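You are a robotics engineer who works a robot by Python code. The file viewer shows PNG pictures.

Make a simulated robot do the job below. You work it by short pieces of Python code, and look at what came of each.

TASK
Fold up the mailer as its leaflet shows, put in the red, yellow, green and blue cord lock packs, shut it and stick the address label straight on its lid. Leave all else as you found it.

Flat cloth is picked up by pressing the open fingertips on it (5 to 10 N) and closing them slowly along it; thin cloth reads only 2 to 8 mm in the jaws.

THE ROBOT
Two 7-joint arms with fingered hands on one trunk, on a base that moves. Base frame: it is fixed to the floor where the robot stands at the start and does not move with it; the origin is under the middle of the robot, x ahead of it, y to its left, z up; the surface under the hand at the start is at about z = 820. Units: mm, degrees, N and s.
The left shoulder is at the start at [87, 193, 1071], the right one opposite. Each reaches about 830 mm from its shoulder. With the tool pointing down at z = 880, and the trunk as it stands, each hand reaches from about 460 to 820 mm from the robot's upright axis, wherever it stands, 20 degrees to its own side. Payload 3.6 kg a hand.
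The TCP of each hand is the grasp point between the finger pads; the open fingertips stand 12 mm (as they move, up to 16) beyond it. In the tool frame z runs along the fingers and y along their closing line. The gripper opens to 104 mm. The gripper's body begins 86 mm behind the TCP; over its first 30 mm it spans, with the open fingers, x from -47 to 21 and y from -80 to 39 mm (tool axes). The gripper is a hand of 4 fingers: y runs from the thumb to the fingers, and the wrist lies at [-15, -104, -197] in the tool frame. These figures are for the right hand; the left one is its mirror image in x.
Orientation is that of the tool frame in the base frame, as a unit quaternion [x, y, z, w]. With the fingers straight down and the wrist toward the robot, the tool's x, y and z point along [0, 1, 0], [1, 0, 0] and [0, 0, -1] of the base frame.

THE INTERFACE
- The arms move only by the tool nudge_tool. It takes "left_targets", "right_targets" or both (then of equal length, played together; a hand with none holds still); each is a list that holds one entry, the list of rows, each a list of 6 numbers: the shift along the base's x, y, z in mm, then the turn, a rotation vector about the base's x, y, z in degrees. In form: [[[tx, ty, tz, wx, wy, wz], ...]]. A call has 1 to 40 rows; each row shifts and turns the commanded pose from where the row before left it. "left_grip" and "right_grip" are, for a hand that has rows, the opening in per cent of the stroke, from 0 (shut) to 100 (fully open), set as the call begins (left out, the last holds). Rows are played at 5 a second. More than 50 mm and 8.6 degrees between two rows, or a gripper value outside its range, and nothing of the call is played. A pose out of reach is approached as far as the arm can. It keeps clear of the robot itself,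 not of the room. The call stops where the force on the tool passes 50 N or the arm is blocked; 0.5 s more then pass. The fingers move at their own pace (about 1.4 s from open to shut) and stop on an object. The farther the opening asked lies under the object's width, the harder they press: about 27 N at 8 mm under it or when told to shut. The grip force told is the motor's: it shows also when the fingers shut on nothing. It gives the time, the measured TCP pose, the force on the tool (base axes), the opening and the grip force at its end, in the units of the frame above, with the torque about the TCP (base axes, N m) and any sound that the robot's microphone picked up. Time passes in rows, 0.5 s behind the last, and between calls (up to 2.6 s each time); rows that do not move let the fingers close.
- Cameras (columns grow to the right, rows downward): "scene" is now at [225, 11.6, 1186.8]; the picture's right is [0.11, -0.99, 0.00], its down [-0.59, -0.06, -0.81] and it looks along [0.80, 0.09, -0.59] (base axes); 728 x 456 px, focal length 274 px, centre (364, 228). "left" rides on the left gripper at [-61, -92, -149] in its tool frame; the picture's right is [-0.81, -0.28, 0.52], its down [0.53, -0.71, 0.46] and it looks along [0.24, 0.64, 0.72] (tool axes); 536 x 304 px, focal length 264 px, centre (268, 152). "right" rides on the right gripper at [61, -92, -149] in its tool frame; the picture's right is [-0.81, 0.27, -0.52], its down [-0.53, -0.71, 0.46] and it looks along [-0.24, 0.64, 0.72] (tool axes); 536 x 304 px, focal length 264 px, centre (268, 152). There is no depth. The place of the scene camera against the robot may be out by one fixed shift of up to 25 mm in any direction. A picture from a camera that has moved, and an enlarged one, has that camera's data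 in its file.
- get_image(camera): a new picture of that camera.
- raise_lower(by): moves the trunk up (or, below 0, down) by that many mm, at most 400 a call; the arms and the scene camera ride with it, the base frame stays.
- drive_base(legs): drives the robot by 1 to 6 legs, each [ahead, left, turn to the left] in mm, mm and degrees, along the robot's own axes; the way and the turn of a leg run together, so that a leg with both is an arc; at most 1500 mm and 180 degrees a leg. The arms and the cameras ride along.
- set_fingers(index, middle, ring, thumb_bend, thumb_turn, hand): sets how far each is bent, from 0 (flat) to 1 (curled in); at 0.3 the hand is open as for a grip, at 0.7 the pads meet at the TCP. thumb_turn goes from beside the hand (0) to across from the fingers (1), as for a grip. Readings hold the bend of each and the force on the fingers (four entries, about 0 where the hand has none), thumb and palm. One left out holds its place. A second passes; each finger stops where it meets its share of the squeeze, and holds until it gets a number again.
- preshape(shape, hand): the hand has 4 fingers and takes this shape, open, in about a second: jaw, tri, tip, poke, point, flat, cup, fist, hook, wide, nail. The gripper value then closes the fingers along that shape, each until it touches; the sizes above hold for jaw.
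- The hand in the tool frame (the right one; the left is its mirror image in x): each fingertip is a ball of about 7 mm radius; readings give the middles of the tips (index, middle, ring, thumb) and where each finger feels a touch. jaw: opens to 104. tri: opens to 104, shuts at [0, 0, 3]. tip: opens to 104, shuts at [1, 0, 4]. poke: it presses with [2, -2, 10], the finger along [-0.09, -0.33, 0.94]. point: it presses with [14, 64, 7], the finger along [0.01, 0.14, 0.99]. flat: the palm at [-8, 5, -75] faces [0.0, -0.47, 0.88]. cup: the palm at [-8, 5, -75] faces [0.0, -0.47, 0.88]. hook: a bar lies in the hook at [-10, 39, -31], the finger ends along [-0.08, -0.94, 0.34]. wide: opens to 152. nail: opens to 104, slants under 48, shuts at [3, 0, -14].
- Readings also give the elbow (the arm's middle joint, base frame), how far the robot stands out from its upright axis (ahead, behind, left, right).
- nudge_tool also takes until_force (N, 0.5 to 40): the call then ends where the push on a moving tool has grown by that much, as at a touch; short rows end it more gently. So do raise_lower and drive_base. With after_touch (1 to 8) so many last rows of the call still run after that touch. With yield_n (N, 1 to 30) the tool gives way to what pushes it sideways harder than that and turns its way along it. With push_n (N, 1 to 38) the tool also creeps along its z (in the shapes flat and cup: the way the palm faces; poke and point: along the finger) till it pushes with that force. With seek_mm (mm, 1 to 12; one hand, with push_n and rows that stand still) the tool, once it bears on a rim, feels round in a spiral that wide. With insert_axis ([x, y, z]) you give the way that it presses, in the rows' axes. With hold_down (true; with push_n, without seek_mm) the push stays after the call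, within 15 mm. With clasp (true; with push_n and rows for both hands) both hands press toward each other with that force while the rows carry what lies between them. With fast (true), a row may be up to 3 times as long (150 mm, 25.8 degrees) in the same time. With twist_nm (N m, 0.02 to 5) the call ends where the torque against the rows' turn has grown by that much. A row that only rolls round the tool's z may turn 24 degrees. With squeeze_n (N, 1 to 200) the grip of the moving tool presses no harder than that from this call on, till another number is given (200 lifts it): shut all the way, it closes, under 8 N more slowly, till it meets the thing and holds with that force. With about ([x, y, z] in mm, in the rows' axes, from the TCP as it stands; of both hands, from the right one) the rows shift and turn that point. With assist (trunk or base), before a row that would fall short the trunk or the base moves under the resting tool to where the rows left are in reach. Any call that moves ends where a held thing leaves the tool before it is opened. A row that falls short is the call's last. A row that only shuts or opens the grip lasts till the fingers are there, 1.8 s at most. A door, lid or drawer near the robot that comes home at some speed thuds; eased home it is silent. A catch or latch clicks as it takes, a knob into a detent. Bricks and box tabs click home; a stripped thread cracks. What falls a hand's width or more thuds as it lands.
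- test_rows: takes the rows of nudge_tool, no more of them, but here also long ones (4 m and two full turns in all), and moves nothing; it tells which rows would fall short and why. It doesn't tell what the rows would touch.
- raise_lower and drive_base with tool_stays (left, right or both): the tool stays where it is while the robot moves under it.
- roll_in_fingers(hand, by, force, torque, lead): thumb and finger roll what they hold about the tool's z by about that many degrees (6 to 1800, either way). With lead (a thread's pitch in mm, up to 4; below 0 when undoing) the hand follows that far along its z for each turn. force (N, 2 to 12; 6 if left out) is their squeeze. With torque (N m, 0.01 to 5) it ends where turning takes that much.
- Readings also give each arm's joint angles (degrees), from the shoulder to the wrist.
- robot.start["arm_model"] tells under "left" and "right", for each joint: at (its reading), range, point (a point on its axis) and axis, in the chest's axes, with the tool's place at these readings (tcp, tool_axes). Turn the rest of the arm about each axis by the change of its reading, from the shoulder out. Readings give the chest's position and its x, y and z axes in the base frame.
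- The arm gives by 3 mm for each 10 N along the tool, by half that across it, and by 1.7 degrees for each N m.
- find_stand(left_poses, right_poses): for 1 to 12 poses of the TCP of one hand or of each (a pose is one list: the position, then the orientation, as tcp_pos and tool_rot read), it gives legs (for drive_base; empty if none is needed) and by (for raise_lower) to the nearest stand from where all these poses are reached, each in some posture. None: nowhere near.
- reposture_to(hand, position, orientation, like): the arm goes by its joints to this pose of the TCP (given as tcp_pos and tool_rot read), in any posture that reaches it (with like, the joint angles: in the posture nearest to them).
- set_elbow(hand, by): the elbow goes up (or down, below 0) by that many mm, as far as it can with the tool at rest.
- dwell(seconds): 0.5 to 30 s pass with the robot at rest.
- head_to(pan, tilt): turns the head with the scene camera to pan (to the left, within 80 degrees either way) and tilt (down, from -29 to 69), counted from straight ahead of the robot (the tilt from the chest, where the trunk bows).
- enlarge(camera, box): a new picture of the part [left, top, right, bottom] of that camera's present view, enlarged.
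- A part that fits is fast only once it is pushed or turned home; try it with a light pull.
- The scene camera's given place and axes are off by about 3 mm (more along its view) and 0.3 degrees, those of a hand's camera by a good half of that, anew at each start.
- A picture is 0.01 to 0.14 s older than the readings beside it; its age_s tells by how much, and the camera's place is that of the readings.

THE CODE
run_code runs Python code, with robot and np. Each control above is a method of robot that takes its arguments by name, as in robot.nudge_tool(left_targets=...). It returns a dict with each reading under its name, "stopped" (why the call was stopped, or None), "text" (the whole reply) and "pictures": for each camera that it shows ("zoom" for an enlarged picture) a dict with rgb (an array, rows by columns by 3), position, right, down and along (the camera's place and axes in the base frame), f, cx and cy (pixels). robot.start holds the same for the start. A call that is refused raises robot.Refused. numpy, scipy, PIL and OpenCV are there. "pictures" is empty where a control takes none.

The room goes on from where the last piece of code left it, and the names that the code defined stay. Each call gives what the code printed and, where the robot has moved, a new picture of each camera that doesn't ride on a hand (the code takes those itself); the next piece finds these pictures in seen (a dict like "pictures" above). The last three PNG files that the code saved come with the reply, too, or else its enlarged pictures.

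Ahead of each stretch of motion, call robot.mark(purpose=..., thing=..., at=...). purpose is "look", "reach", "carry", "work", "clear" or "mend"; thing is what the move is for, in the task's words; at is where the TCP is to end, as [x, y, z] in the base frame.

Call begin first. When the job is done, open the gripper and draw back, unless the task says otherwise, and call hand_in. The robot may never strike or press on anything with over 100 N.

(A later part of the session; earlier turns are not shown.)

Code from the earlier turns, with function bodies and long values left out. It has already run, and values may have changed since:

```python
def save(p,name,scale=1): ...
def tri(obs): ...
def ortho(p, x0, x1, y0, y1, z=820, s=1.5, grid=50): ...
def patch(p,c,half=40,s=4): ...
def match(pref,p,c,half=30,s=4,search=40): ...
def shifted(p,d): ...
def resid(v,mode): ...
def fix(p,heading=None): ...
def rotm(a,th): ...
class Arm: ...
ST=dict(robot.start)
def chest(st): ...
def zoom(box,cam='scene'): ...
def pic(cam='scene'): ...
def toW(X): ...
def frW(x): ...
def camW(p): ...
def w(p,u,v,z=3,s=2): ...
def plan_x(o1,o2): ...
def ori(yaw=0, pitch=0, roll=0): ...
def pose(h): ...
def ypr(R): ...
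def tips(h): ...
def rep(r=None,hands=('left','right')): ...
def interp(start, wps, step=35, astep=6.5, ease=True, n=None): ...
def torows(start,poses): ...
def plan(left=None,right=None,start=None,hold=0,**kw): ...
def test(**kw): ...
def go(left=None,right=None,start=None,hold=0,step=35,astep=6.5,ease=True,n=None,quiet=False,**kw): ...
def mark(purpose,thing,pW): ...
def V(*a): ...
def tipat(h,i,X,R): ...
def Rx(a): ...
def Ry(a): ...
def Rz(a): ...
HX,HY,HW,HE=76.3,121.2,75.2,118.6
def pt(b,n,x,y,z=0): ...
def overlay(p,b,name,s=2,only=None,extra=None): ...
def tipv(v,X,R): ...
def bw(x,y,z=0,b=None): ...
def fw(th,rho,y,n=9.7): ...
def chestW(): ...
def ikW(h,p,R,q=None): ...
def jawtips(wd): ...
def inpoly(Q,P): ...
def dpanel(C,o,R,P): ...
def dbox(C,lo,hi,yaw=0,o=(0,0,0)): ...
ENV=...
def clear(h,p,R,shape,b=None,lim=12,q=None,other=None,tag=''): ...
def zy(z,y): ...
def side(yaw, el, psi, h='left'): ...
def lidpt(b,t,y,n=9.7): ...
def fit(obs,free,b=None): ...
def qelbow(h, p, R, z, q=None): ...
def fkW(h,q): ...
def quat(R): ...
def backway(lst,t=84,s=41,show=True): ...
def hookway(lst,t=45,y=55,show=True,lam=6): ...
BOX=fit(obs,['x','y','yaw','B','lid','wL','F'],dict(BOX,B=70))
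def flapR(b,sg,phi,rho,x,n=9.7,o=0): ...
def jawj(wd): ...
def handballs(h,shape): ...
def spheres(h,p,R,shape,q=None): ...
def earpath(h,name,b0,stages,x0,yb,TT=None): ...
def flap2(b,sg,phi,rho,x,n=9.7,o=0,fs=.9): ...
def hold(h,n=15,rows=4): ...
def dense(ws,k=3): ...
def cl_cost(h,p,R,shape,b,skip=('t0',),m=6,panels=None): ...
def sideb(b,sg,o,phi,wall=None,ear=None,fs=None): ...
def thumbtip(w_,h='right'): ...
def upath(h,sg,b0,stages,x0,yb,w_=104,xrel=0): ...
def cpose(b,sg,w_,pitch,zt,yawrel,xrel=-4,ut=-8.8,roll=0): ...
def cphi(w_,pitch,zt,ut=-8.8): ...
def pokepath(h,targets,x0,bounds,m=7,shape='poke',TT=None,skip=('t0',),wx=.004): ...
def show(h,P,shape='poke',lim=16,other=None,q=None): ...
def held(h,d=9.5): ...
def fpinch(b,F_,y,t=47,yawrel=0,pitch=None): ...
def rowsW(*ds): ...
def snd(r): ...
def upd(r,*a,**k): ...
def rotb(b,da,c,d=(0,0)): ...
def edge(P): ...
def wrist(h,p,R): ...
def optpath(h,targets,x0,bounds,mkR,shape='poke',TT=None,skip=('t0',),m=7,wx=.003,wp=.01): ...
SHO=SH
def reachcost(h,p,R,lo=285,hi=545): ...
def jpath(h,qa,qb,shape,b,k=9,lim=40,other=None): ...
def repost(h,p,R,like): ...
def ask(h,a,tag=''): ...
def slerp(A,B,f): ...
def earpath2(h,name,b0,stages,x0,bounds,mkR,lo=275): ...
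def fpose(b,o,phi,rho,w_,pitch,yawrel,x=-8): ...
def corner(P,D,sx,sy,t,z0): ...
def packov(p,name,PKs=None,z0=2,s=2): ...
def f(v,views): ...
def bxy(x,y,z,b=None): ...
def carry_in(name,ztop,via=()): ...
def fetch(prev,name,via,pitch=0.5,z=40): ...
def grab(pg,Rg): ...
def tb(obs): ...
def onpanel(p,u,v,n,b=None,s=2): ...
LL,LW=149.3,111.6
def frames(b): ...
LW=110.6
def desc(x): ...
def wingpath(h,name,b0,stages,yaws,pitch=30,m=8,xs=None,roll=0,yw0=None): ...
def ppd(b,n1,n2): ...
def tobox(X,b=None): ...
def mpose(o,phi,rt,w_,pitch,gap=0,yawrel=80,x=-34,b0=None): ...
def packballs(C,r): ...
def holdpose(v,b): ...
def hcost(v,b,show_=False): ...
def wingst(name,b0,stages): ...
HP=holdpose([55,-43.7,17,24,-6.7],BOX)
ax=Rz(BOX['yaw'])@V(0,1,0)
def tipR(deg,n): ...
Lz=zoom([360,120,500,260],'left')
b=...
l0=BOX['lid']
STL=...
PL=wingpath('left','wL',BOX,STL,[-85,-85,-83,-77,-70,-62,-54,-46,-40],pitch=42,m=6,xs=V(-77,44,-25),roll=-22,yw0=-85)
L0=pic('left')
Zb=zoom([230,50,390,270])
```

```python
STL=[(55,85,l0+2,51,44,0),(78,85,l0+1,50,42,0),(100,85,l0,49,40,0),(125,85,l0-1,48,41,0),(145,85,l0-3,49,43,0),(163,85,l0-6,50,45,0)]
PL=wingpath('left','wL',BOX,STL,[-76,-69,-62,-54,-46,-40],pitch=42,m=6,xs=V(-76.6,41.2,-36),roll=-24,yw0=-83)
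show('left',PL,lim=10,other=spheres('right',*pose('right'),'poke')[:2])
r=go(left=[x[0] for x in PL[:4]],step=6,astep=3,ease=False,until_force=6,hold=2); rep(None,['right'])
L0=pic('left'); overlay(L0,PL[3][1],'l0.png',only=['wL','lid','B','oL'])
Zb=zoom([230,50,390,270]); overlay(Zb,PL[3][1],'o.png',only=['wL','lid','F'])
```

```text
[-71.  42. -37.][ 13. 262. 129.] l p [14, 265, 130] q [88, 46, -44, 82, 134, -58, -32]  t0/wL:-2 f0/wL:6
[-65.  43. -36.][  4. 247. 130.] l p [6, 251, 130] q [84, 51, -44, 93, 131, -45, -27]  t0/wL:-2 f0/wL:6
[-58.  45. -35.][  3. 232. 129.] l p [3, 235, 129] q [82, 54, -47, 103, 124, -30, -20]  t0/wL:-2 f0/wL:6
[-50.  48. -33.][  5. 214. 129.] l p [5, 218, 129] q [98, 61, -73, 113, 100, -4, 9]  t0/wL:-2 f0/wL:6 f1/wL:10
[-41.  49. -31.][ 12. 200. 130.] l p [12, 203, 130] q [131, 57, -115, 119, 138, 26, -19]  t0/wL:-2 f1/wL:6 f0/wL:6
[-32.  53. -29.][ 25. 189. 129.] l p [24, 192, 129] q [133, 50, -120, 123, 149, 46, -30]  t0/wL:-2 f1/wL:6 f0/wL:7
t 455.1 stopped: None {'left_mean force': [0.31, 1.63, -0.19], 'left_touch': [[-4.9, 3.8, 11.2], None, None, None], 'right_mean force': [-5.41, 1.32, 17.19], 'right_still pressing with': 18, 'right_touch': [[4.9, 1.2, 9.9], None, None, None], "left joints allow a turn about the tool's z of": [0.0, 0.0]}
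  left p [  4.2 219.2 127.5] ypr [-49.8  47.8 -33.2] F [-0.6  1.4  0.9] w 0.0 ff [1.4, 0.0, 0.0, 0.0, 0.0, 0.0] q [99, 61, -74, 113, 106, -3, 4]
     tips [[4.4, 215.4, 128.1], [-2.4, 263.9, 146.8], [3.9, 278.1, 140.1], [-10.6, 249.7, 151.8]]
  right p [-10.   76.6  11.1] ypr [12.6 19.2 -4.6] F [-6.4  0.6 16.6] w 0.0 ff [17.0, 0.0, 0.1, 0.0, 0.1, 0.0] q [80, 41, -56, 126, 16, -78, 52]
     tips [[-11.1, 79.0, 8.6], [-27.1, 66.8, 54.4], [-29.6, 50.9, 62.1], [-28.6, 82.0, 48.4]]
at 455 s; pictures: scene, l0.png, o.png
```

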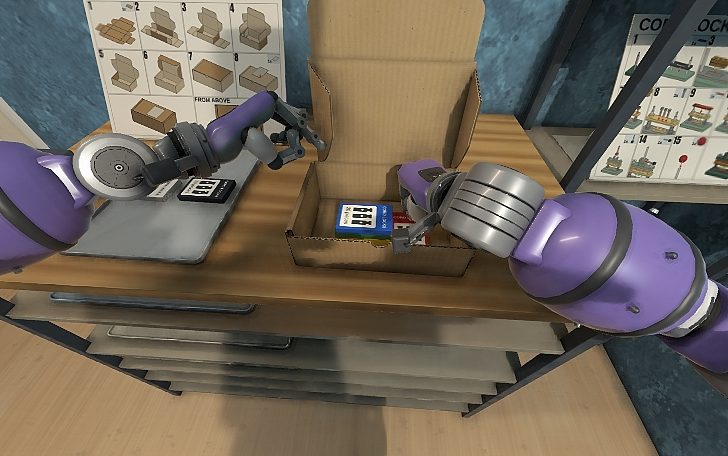

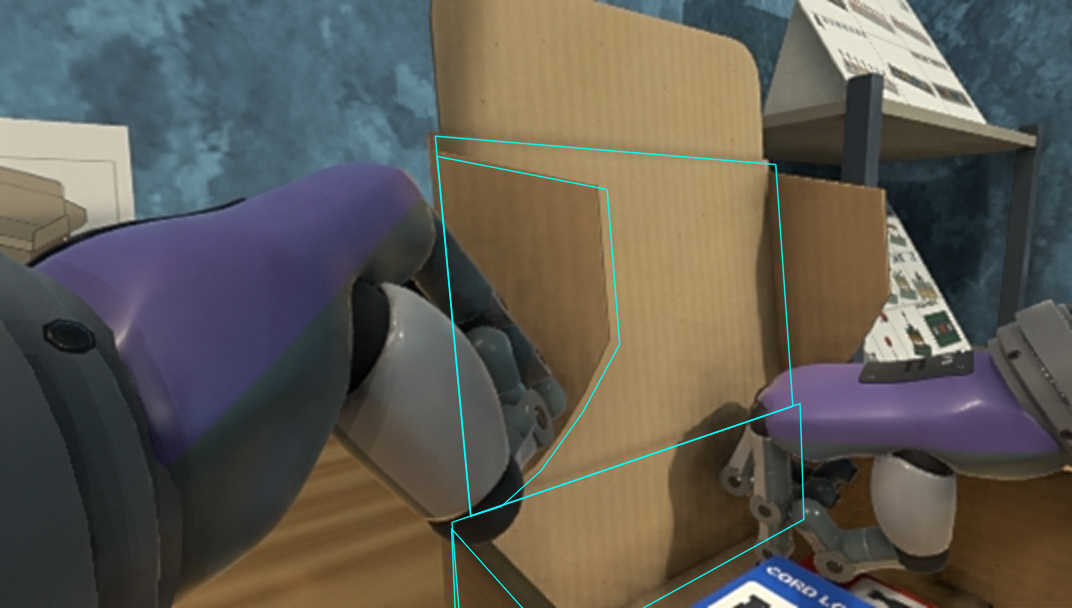

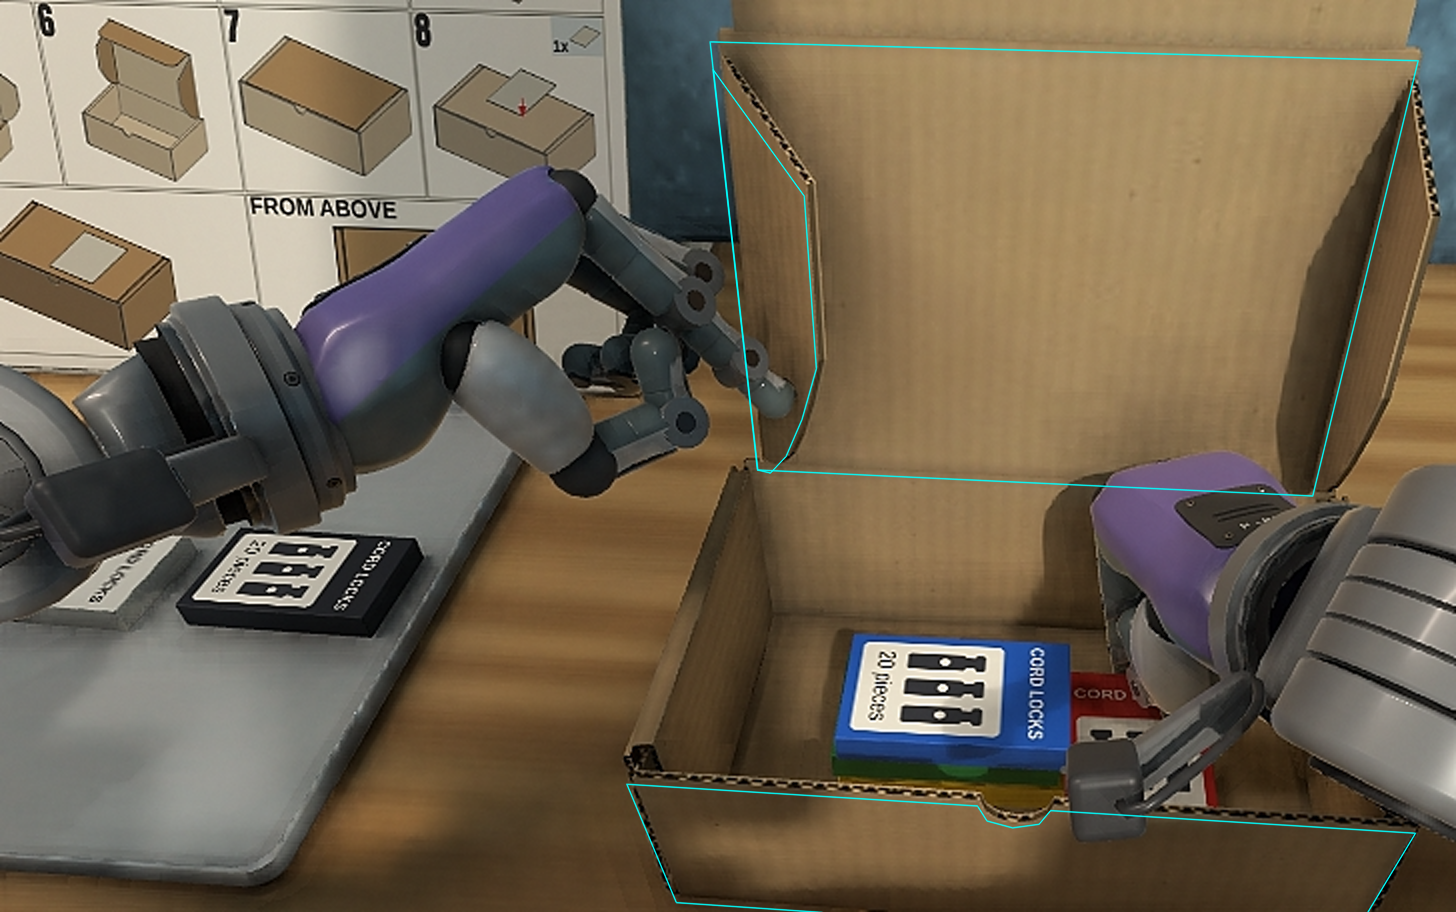

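```python
b=fit([(Zb,720,30,'lid',LL+1,LW+1.3),(Zb,1419,48,'lid',LL+1,-LW-1.3),(Zb,812,181,'wL',119,65.5),(Zb,822,360,'wL',66,65.5),(Zb,632,775,'F',-75.2,118.6),(Zb,1415,822,'F',-75.2,-118.6),(Zb,678,897,'base',-HX-1.3,HY+1.3,-1.3),
(L0,429,133,'lid',LL+1,LW+1.3),(L0,600,186,'wL',119,65.5),(L0,610,342,'wL',66,65.5),(L0,768,160,'lid',LL+1,-LW-1.3),(L0,886,189,'wR',119,-65.5)],['x','y','yaw','lid','wL','wR'],PL[3][1]); BOX.update(b); l1=b['lid']
PL2=wingpath('left','wL',BOX,[(143,85,l1-2,49,43,0),(164,85,l1-5,50,45,0)],[-46,-40],pitch=42,m=5,xs=V(-49.8,47.8,-33),roll=-24,yw0=-54)
show('left',PL2,lim=10,other=spheres('right',*pose('right'),'poke')[:2])
r=go(left=[x[0] for x in PL2],step=5,astep=2.5,ease=False,until_force=4,hold=2); rep(None,['right'])
L0=pic('left'); overlay(L0,PL2[1][1],'l0.png',only=['wL','lid','B','oL'])
Zb=zoom([230,50,390,270]); overlay(Zb,PL2[1][1],'o.png',only=['wL','lid','F'])
```

```text
{'x': -51.2, 'y': 124.4, 'yaw': -5.4, 'lid': -3.3, 'wL': 124.7, 'wR': 89.9} res mm [2.0, 2.0, 1.2, 0.8, 1.0, 0.7, 2.3, 1.9, 1.4, 1.4, 3.5, 2.3]
[-42.  47. -31.][ 17. 199. 130.] l p [16, 203, 130] q [135, 56, -118, 117, 135, 22, -14]  t0/wL:-2 f1/wL:5 f0/wL:5
[-32.  51. -28.][ 31. 186. 129.] l p [30, 190, 129] q [138, 48, -125, 121, 149, 45, -25]  t0/wL:-2 f1/wL:5 f0/wL:6 f2/wL:9
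t 458.2 stopped: None {'left_mean force': [-1.62, 0.46, -0.08], 'left_touch': [[-3.1, 4.9, 11.0], None, None, None], 'right_mean force': [0.44, 0.32, 17.24], 'right_still pressing with': 18, 'right_touch': [[4.1, 7.6, 10.7], None, None, None], "left joints allow a turn about the tool's z of": [190.0, -10.0]}
  left p [ 30.  187.4 129.7] ypr [-32.3  51.2 -28.1] F [-1.5 -0.2  0. ] w 0.0 ff [1.7, 0.0, 0.0, 0.0, 0.0, 0.1] q [138, 47, -125, 121, 150, 45, -26]
     tips [[32.7, 183.5, 129.8], [7.3, 226.5, 148.9], [9.2, 242.3, 143.1], [3.9, 210.1, 152.9]]
  right p [-7.  76.  11.7] ypr [12.3 19.6 -4.7] F [ 2.   0.1 17.1] w 0.0 ff [16.7, 0.0, 0.1, 0.1, 0.1, 0.0] q [80, 41, -56, 126, 15, -78, 52]
     tips [[-1.4, 78.0, 9.1], [-24.4, 66.4, 54.9], [-27.0, 50.5, 62.6], [-24.1, 81.2, 48.8]]
at 458 s; pictures: scene, l0.png, o.png
```

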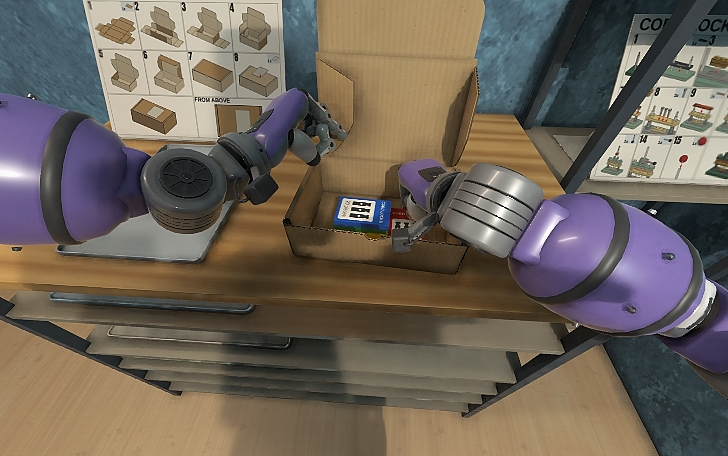

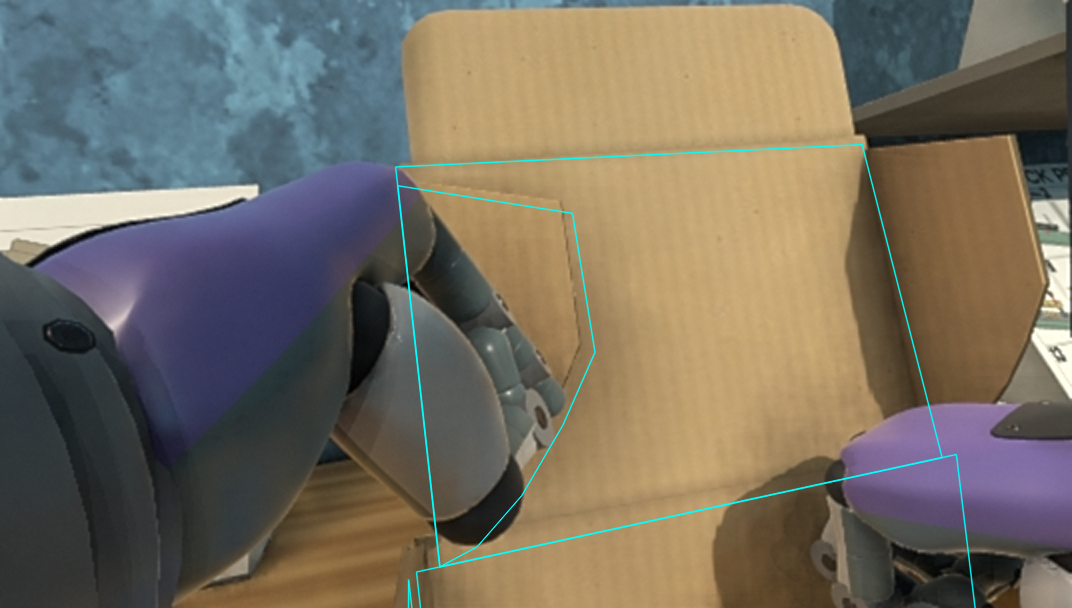

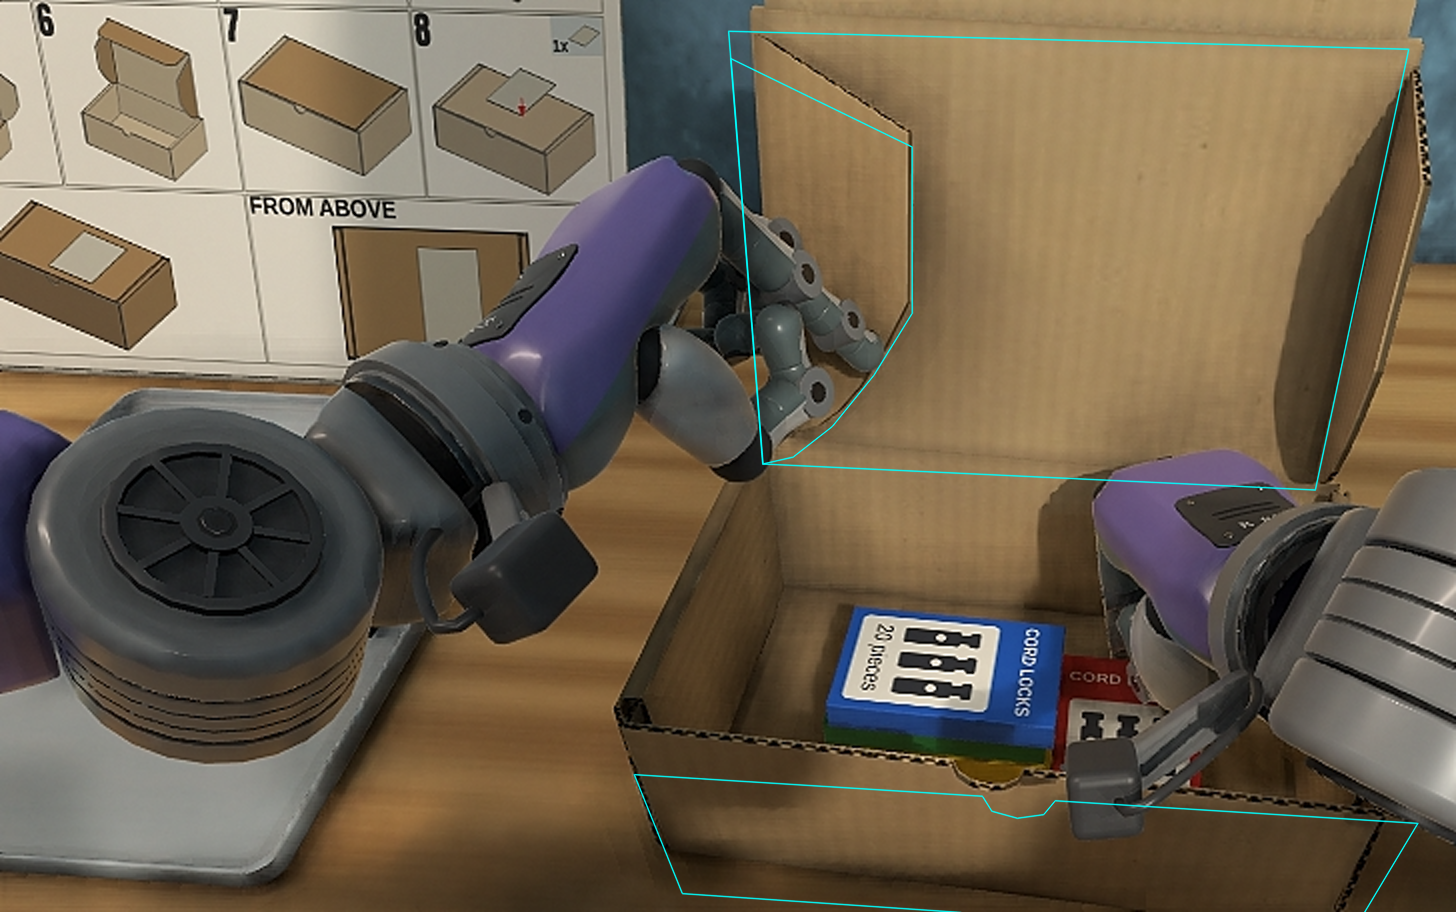

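```python
b=fit([(Zb,751,6,'lid',LL+1,LW+1.3),(Zb,1423,40,'lid',LL+1,-LW-1.3),(Zb,910,132,'wL',119,65.5),(Zb,912,303,'wL',66,65.5),(Zb,621,726,'F',-75.2,118.6),(Zb,1380,812,'F',-75.2,-118.6),(Zb,668,853,'base',-HX-1.3,HY+1.3,-1.3),(Zb,1428,181,'wR',119,-65.5),
(L0,561,202,'wL',119,65.5),(L0,580,343,'wL',66,65.5),(L0,865,135,'lid',LL+1,-LW-1.3),(L0,1014,135,'wR',119,-65.5),(L0,1047,283,'wR',66,-65.5)],['x','y','yaw','lid','wL','wR'],dict(BOX,B=84,wL=150)); BOX.update(b); l1=b['lid']
o,Rw=frames(b)['wL']; print('tip in wing frame',np.round(Rw.T@(tips('left')[0]-o),1))
overlay(Zb,b,'o.png',only=['wL','lid','F','oL']); 
clear('right',*pose('right'),'poke',b,lim=14); clear('left',*pose('left'),'poke',b,lim=14)
```

```text
{'x': -39.2, 'y': 127.1, 'yaw': -9.4, 'lid': -6.8, 'wL': 154.9, 'wR': 91.3} res mm [1.5, 1.0, 0.7, 2.3, 0.5, 0.5, 2.7, 0.6, 3.3, 1.4, 5.1, 3.9, 1.0]
tip in wing frame [ 47.4  53.4 -12.2]
 r p [-7, 76, 12] q [80, 41, -57, 126, 15, -78, 52]  t0/base:0 t0/table:2 f1/B:10 f2/B:11 flange/sR:12 flange/iR:13
 l p [30, 187, 130] q [138, 47, -125, 121, 149, 45, -26]  t0/wL:5
at 458 s; pictures: o.png
```

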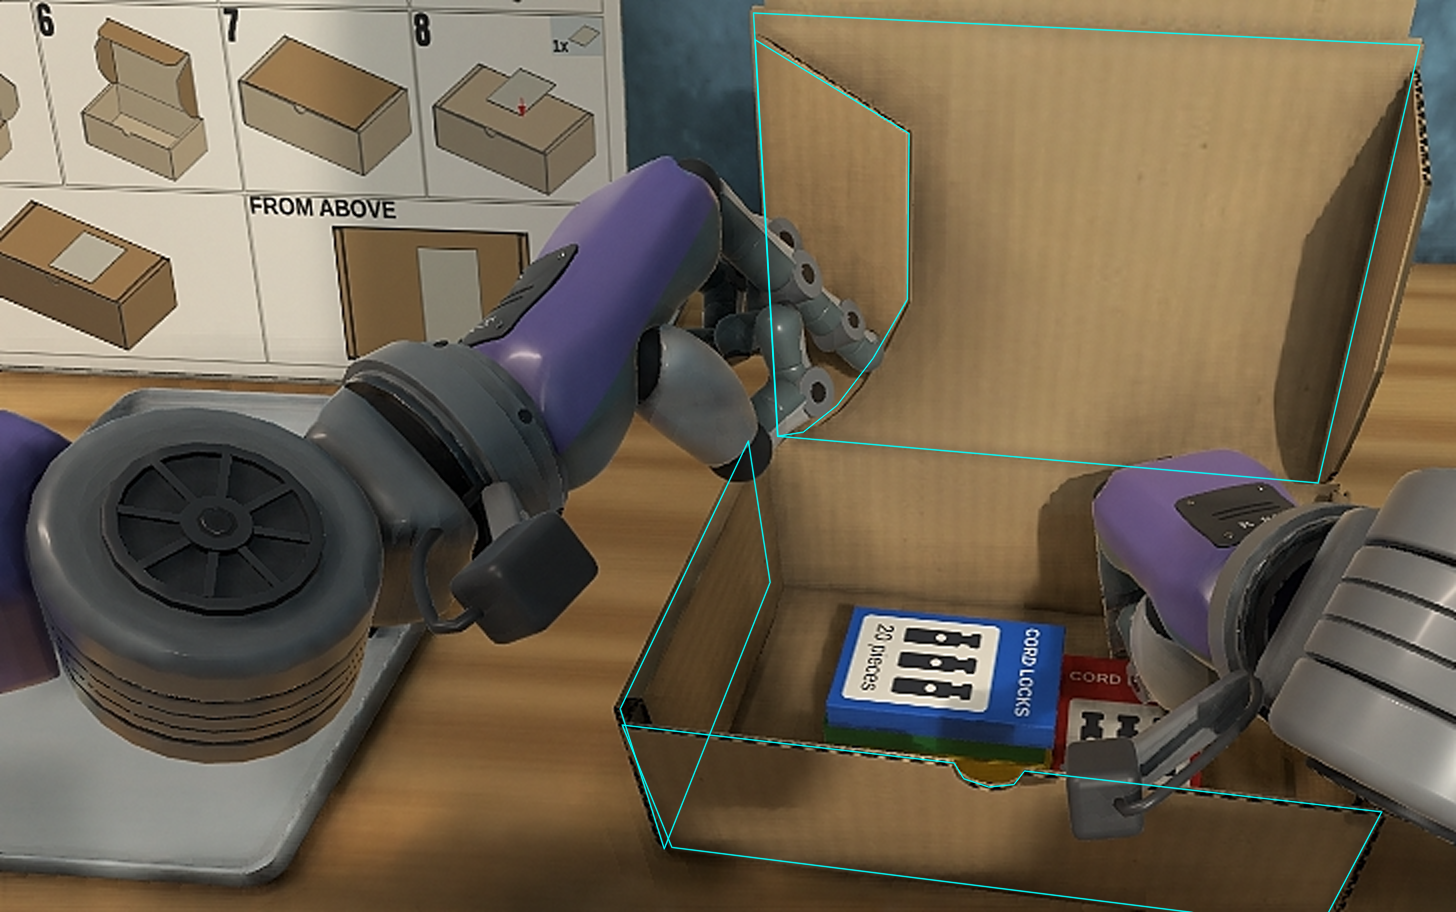

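```python
p,R=pose('left')
r=go(left=[(p+V(9,-2,3),R)],step=3.5,ease=False,until_force=3,hold=2); rep(None,['right'])
L0=pic('left'); overlay(L0,dict(BOX,wL=162),'l0.png',only=['wL','lid','B','oL'])
Zb=zoom([230,50,390,270]); overlay(Zb,dict(BOX,wL=162),'o.png',only=['wL','lid','F'])
```

```text
t 459.7 stopped: None {'left_mean force': [-0.99, 0.88, 0.61], 'left_touch': [[-4.6, 1.2, 12.0], None, None, None], 'right_mean force': [6.01, -0.95, 17.88], 'right_still pressing with': 18, 'right_touch': [[8.9, 2.3, 9.6], None, None, None], "left joints allow a turn about the tool's z of": [200.0, -10.0]}
  left p [ 41.1 185.6 131.2] ypr [-32.3  51.2 -28.1] F [0.7 0.4 0.7] w 0.0 ff [1.2, 0.1, 0.0, 0.0, 0.0, 0.0] q [138, 47, -124, 120, 150, 44, -26]
     tips [[40.5, 182.3, 130.3], [18.4, 224.7, 150.4], [20.3, 240.5, 144.6], [15.0, 208.3, 154.4]]
  right p [-5.5 72.9 12.5] ypr [12.  19.9 -4.7] F [ 5.9  0.5 18.6] w 0.0 ff [18.5, 0.1, 0.0, 0.1, 0.0, 0.0] q [80, 41, -56, 126, 15, -78, 52]
     tips [[-6.2, 77.8, 8.6], [-23.1, 63.4, 55.6], [-25.8, 47.5, 63.3], [-24.3, 79.1, 49.2]]
at 460 s; pictures: scene, l0.png, o.png
```

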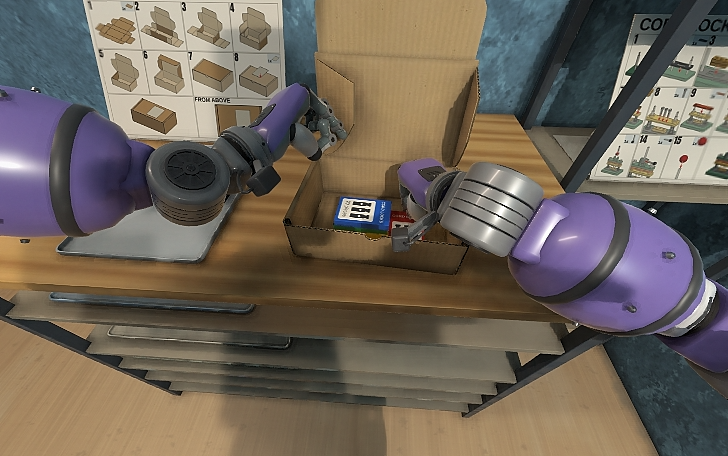

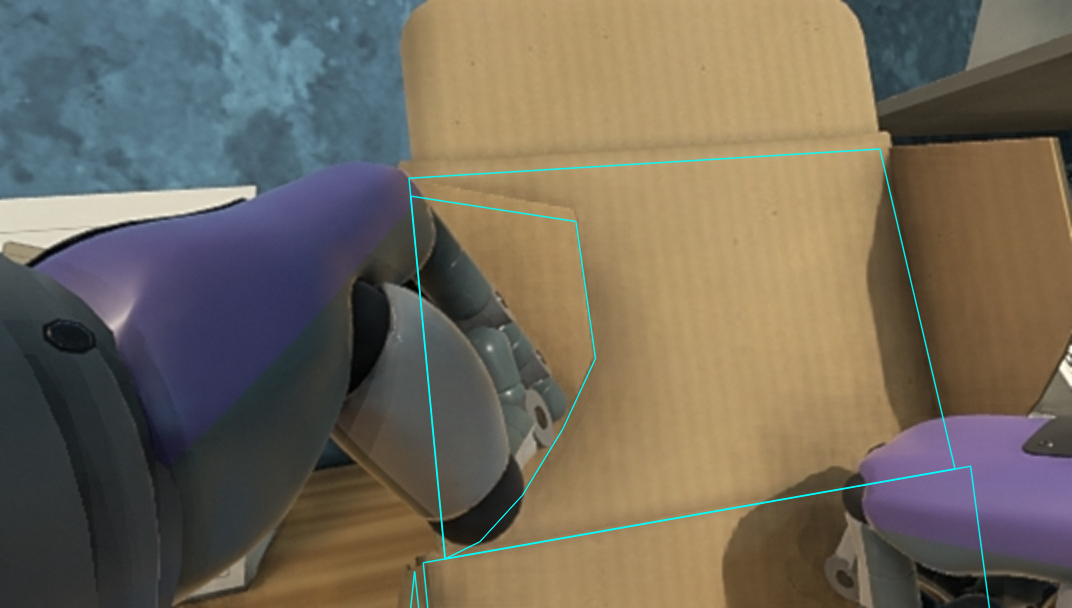

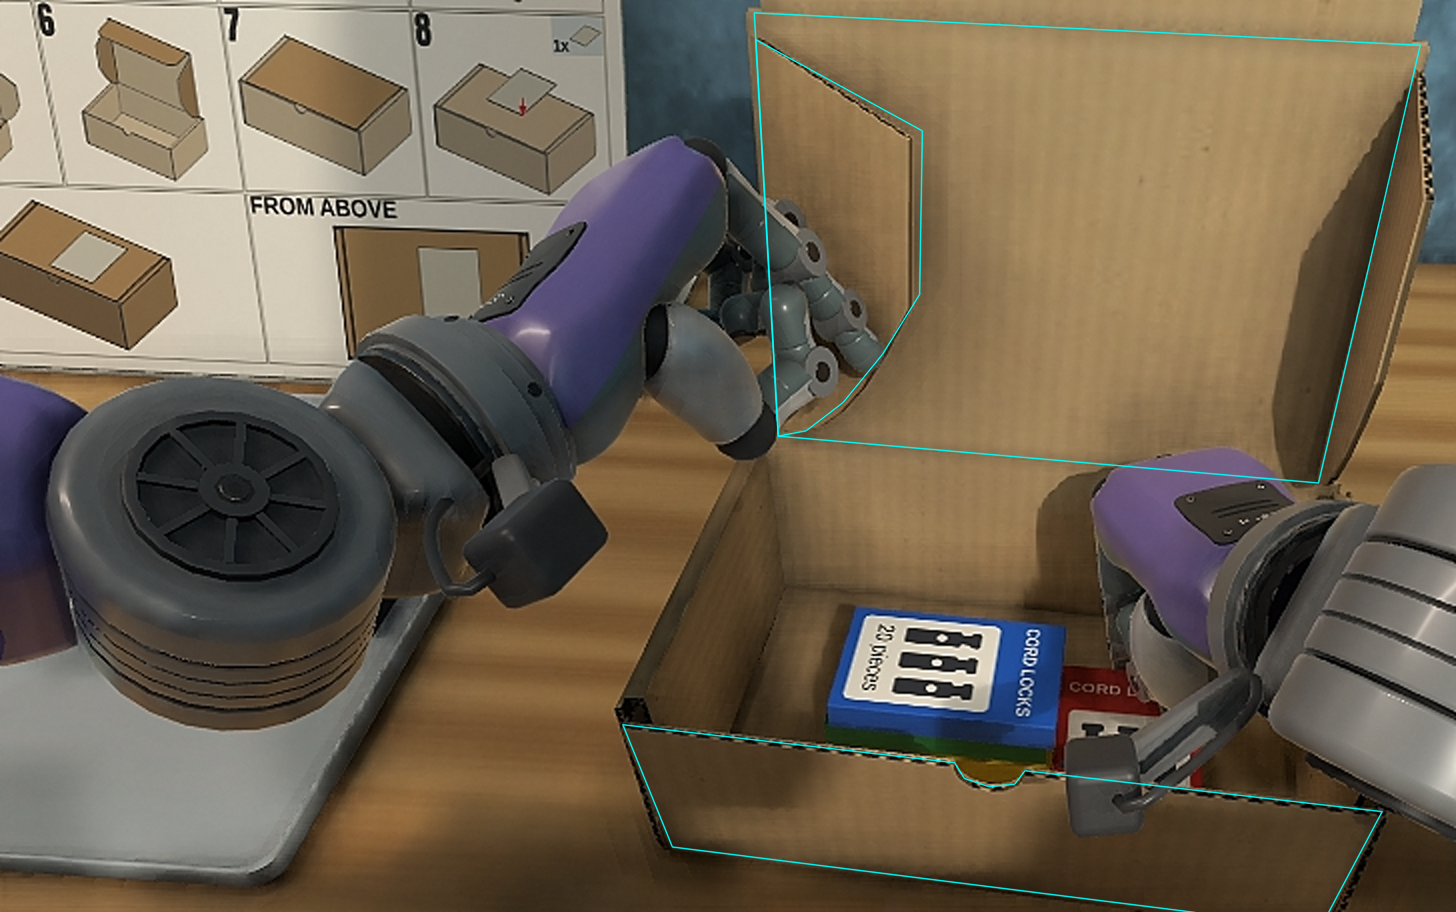

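```python
BOX.update(B=85,lid=-3,wL=83,wR=91,F=84.5)
PB=wingpath('left','wL',BOX,[(140,85,-5,50,46,0),(120,85,-4,50,44,0),(98,85,-3,50,44,0),(76,85,-3,50,46,3)],[-48,-56,-62,-66],pitch=42,m=6,xs=V(-32,51,-28),roll=-20,yw0=-40)
show('left',PB,lim=8)
def bstop(b,y=-92,z=60,gap=1.5,x0=(82,35,15)):
    X=pt(b,'B',z,y,-1.3-6-gap)
    return optpath('right',[(X,b)],x0,[(40,115),(0,70),(-10,45)],lambda v:ori(*v),m=6)[0]
for y in (-100,-85,-70):
    S_=bstop(BOX,y); show('right',[S_],lim=18,q=V(100,52,-55,66,145,-73,-58)); print('   reach',np.linalg.norm(wrist('right',*S_[0])-SHO['right']))
```

```text
[-42.  49. -26.][ 30. 197. 132.] l p [30, 200, 132] q [137, 54, -120, 115, 134, 24, -16]  t0/wL:-2 f0/wL:6
[-51.  48. -25.][ 25. 213. 132.] l p [25, 216, 133] q [96, 57, -67, 108, 107, -10, -6]  t0/wL:-2 f0/wL:6
[-58.  49. -27.][ 24. 230. 132.] l p [25, 233, 132] q [83, 53, -48, 102, 124, -26, -28]  t0/wL:-2 f0/wL:6
[-63.  47. -25.][ 30. 249. 132.] l p [31, 253, 132] q [83, 50, -43, 93, 129, -40, -36]  t0/wL:1 f0/wL:7
[67. 32. 39.][34. 14. 60.] r p [35, 11, 61] q [99, 44, -63, 60, 143, -70, -44]  t0/B:-1 th/eBR:3 th/B:5 t0/lid:5 f0/lid:5 th/oR:5 f0/B:6 t3/B:9 t0/wR:9 f0/wR:9 t3/eBR:10 th/sR:10 t3/oR:11 th/wR:11 th/lid:13 t0/eBR:13 th/iR:13 f0/eBR:14 t0/iR:14 t3/wR:14 t3/lid:15 t3/sR:16 t0/oR:17
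   reach 549.1774659600189
[72. 10. 31.][36. 28. 60.] r p [39, 27, 62] q [114, 29, -72, 40, 128, -90, -49]  t0/B:-1 th/lid:0 th/B:3 th/wR:3 f0/B:4 t0/lid:4 f0/lid:4 t3/lid:6 th/eBR:9 t3/wR:9 t3/B:13 th/oR:13 th/sR:14 th/iR:14
   reach 582.3641182982713
[72.  9. 31.][38. 43. 60.] r p [41, 41, 62] q [115, 26, -73, 39, 128, -89, -47]  t0/B:-1 th/lid:0 th/B:4 f0/B:4 t0/lid:4 f0/lid:4 t3/lid:6 th/wR:6 t3/B:13 th/eBR:18
   reach 583.6945513045396
at 460 s; pictures: none, as the robot has not moved
```

```python
import inspect
p=pic('scene'); save(p,'s.png',2)
save(pic('left'),'l.png',2); save(pic('right'),'r.png',2)
```

```text
at 460 s; pictures: s.png, l.png, r.png
```

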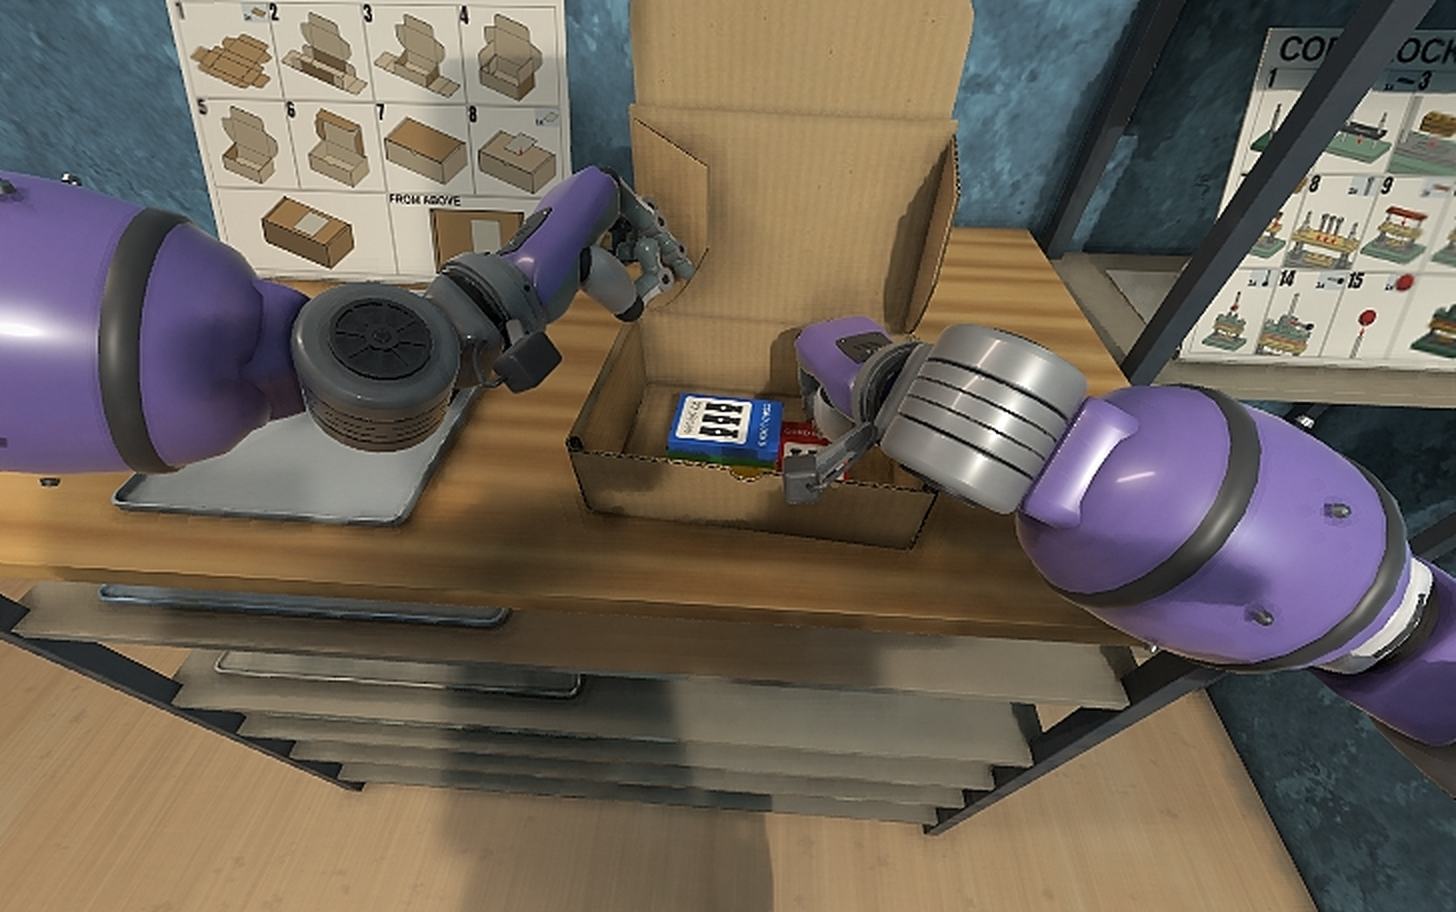

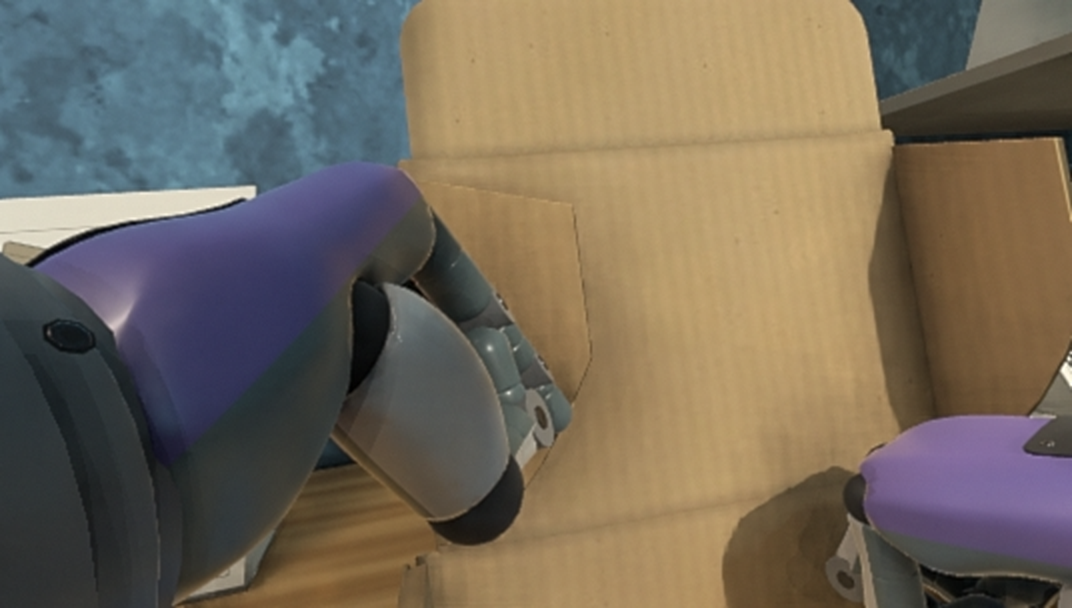

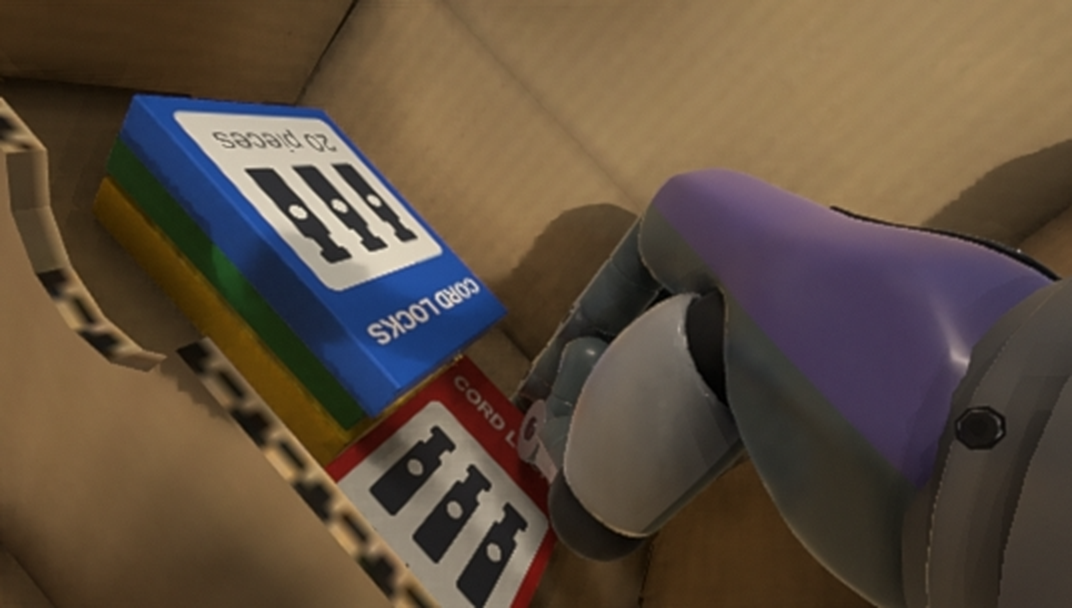

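```python
z=zoom([135,45,290,142]); save(z,'z.png',2)
for x in PB: print(np.round(x[0][0]),ypr(x[0][1]),round(x[1]['wL']))
print(ENV); print(SHO); print(HX,HW,HY,HE,LL,LW)
rep()
```

```text
[ 30. 200. 132.] [-42.   48.8 -26.3] 140
[ 25. 216. 133.] [-51.3  47.7 -25.5] 120
[ 25. 233. 132.] [-58.1  48.6 -26.6] 98
[ 31. 253. 132.] [-63.1  47.  -25.2] 76
{'table': ((0, 0, -30), (578, 1130, 0), -4.35, (-207.3, -213.7, 0)), 'post': ((0, -36, -800), (35, 0, 340), -4.35, (90, -259, 0)), 'rack': ((0, -700, -800), (330, -30, 340), -4.35, (90, -259, 0)), 'leaflet': ((0, 0, 0), (180, 450, 300), -4.35, (225, 322, 0)), 'tray': ((0, 0, 0), (315, 225, 9), -4.35, (-102, 392, 0))}
{'left': array([-469. ,  359.3,  250.1]), 'right': array([-474.4,  -25.8,  250.2])}
76.3 75.2 121.2 118.6 149.3 110.6
  left p [ 41.1 185.6 131.2] ypr [-32.3  51.2 -28.1] F [0.7 0.4 0.7] w 0.0 ff [1.2, 0.1, 0.0, 0.0, 0.0, 0.0] q [138, 47, -124, 120, 150, 44, -26]
     tips [[40.5, 182.3, 130.3], [18.4, 224.7, 150.4], [20.3, 240.5, 144.6], [15.0, 208.3, 154.4]]
  right p [-5.5 72.9 12.5] ypr [12.  19.9 -4.7] F [ 5.9  0.5 18.6] w 0.0 ff [18.5, 0.1, 0.0, 0.1, 0.0, 0.0] q [80, 41, -56, 126, 15, -78, 52]
     tips [[-6.2, 77.8, 8.6], [-23.1, 63.4, 55.6], [-25.8, 47.5, 63.3], [-24.3, 79.1, 49.2]]
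at 460 s; pictures: z.png
```

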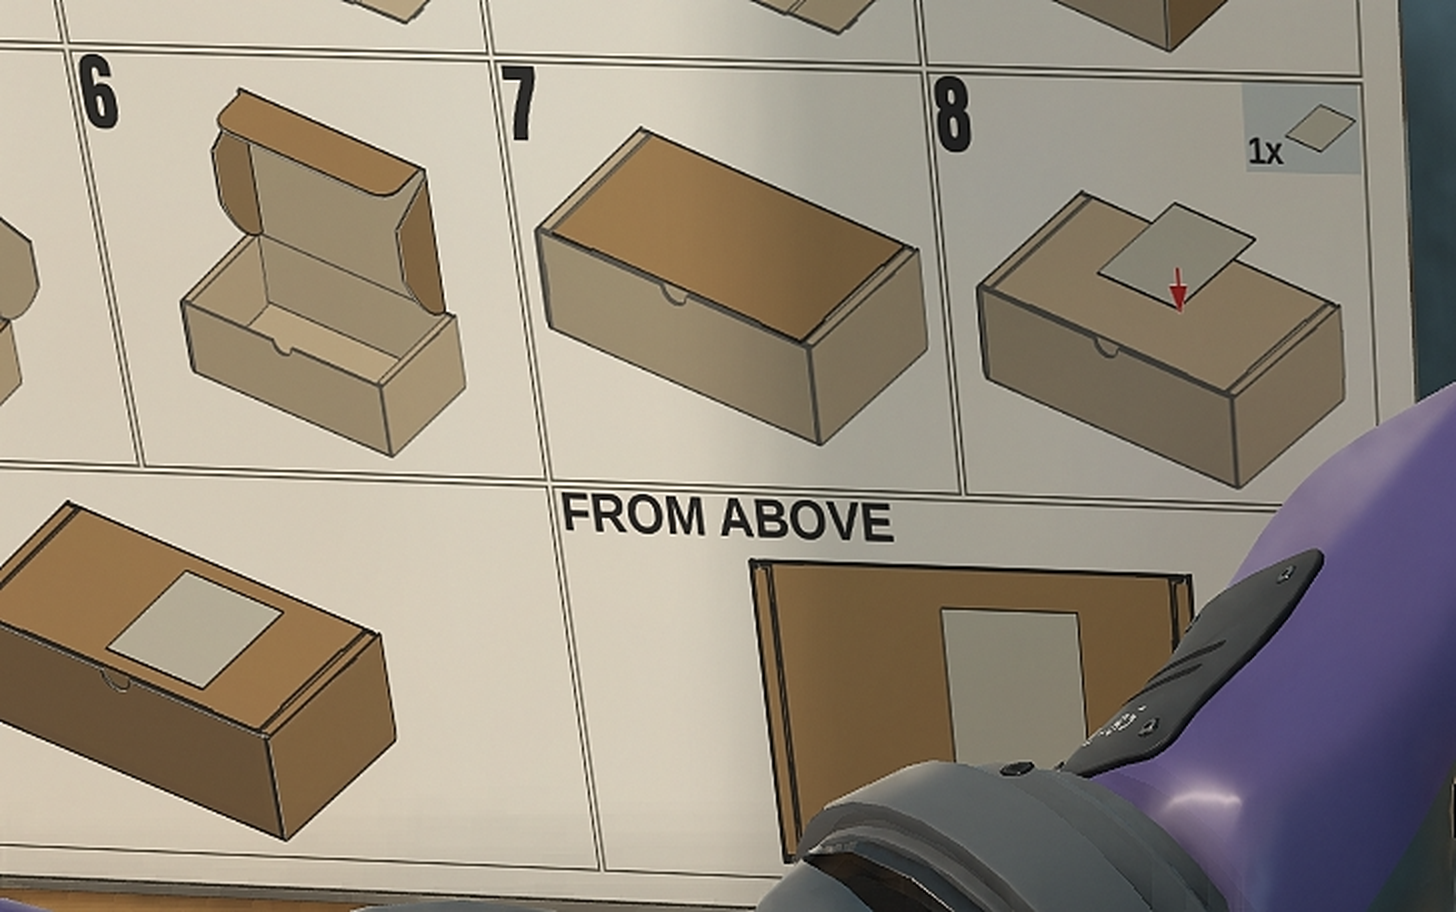

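```python
mark('clear','mailer left lid wing',PB[-1][0][0])
r=go(left=[x[0] for x in PB],step=22)
ps=pic('scene'); pl=pic('left'); pr=pic('right')
overlay(ps,BOX,'s.png'); overlay(pl,BOX,'l.png'); z=zoom([270,20,500,170]); overlay(z,BOX,'z.png')
rep(hands=['right'])
```

```text
t 463.4 stopped: None {'right_still pressing with': 18, 'right_touch': [[5.1, 2.1, 10.3], None, None, None], "left joints allow a turn about the tool's z of": [360.0, -220.0]}
  left p [ 30.1 251.  131.7] ypr [-63.1  47.3 -25. ] F [-0.3 -0.2 -0.1] w 0.0 ff [0.0, 0.0, 0.0, 0.0, 0.1, 0.1] q [144, 52, -132, 94, 43, 36, 75]
     tips [[27.4, 247.9, 130.1], [31.6, 294.5, 154.4], [41.8, 307.2, 149.8], [19.8, 282.3, 157.2]]
  right p [-9.  75.6 11.3] ypr [12.4 19.5 -4.6] F [-2.4  2.  17.6] w 0.0 ff [18.0, 0.0, 0.1, 0.0, 0.0, 0.0] q [80, 41, -56, 126, 16, -78, 52]
     tips [[-8.5, 77.6, 8.2], [-26.4, 65.9, 54.5], [-28.9, 50.0, 62.2], [-26.9, 80.8, 48.5]]
at 463 s; pictures: scene, s.png, l.png, z.png
```

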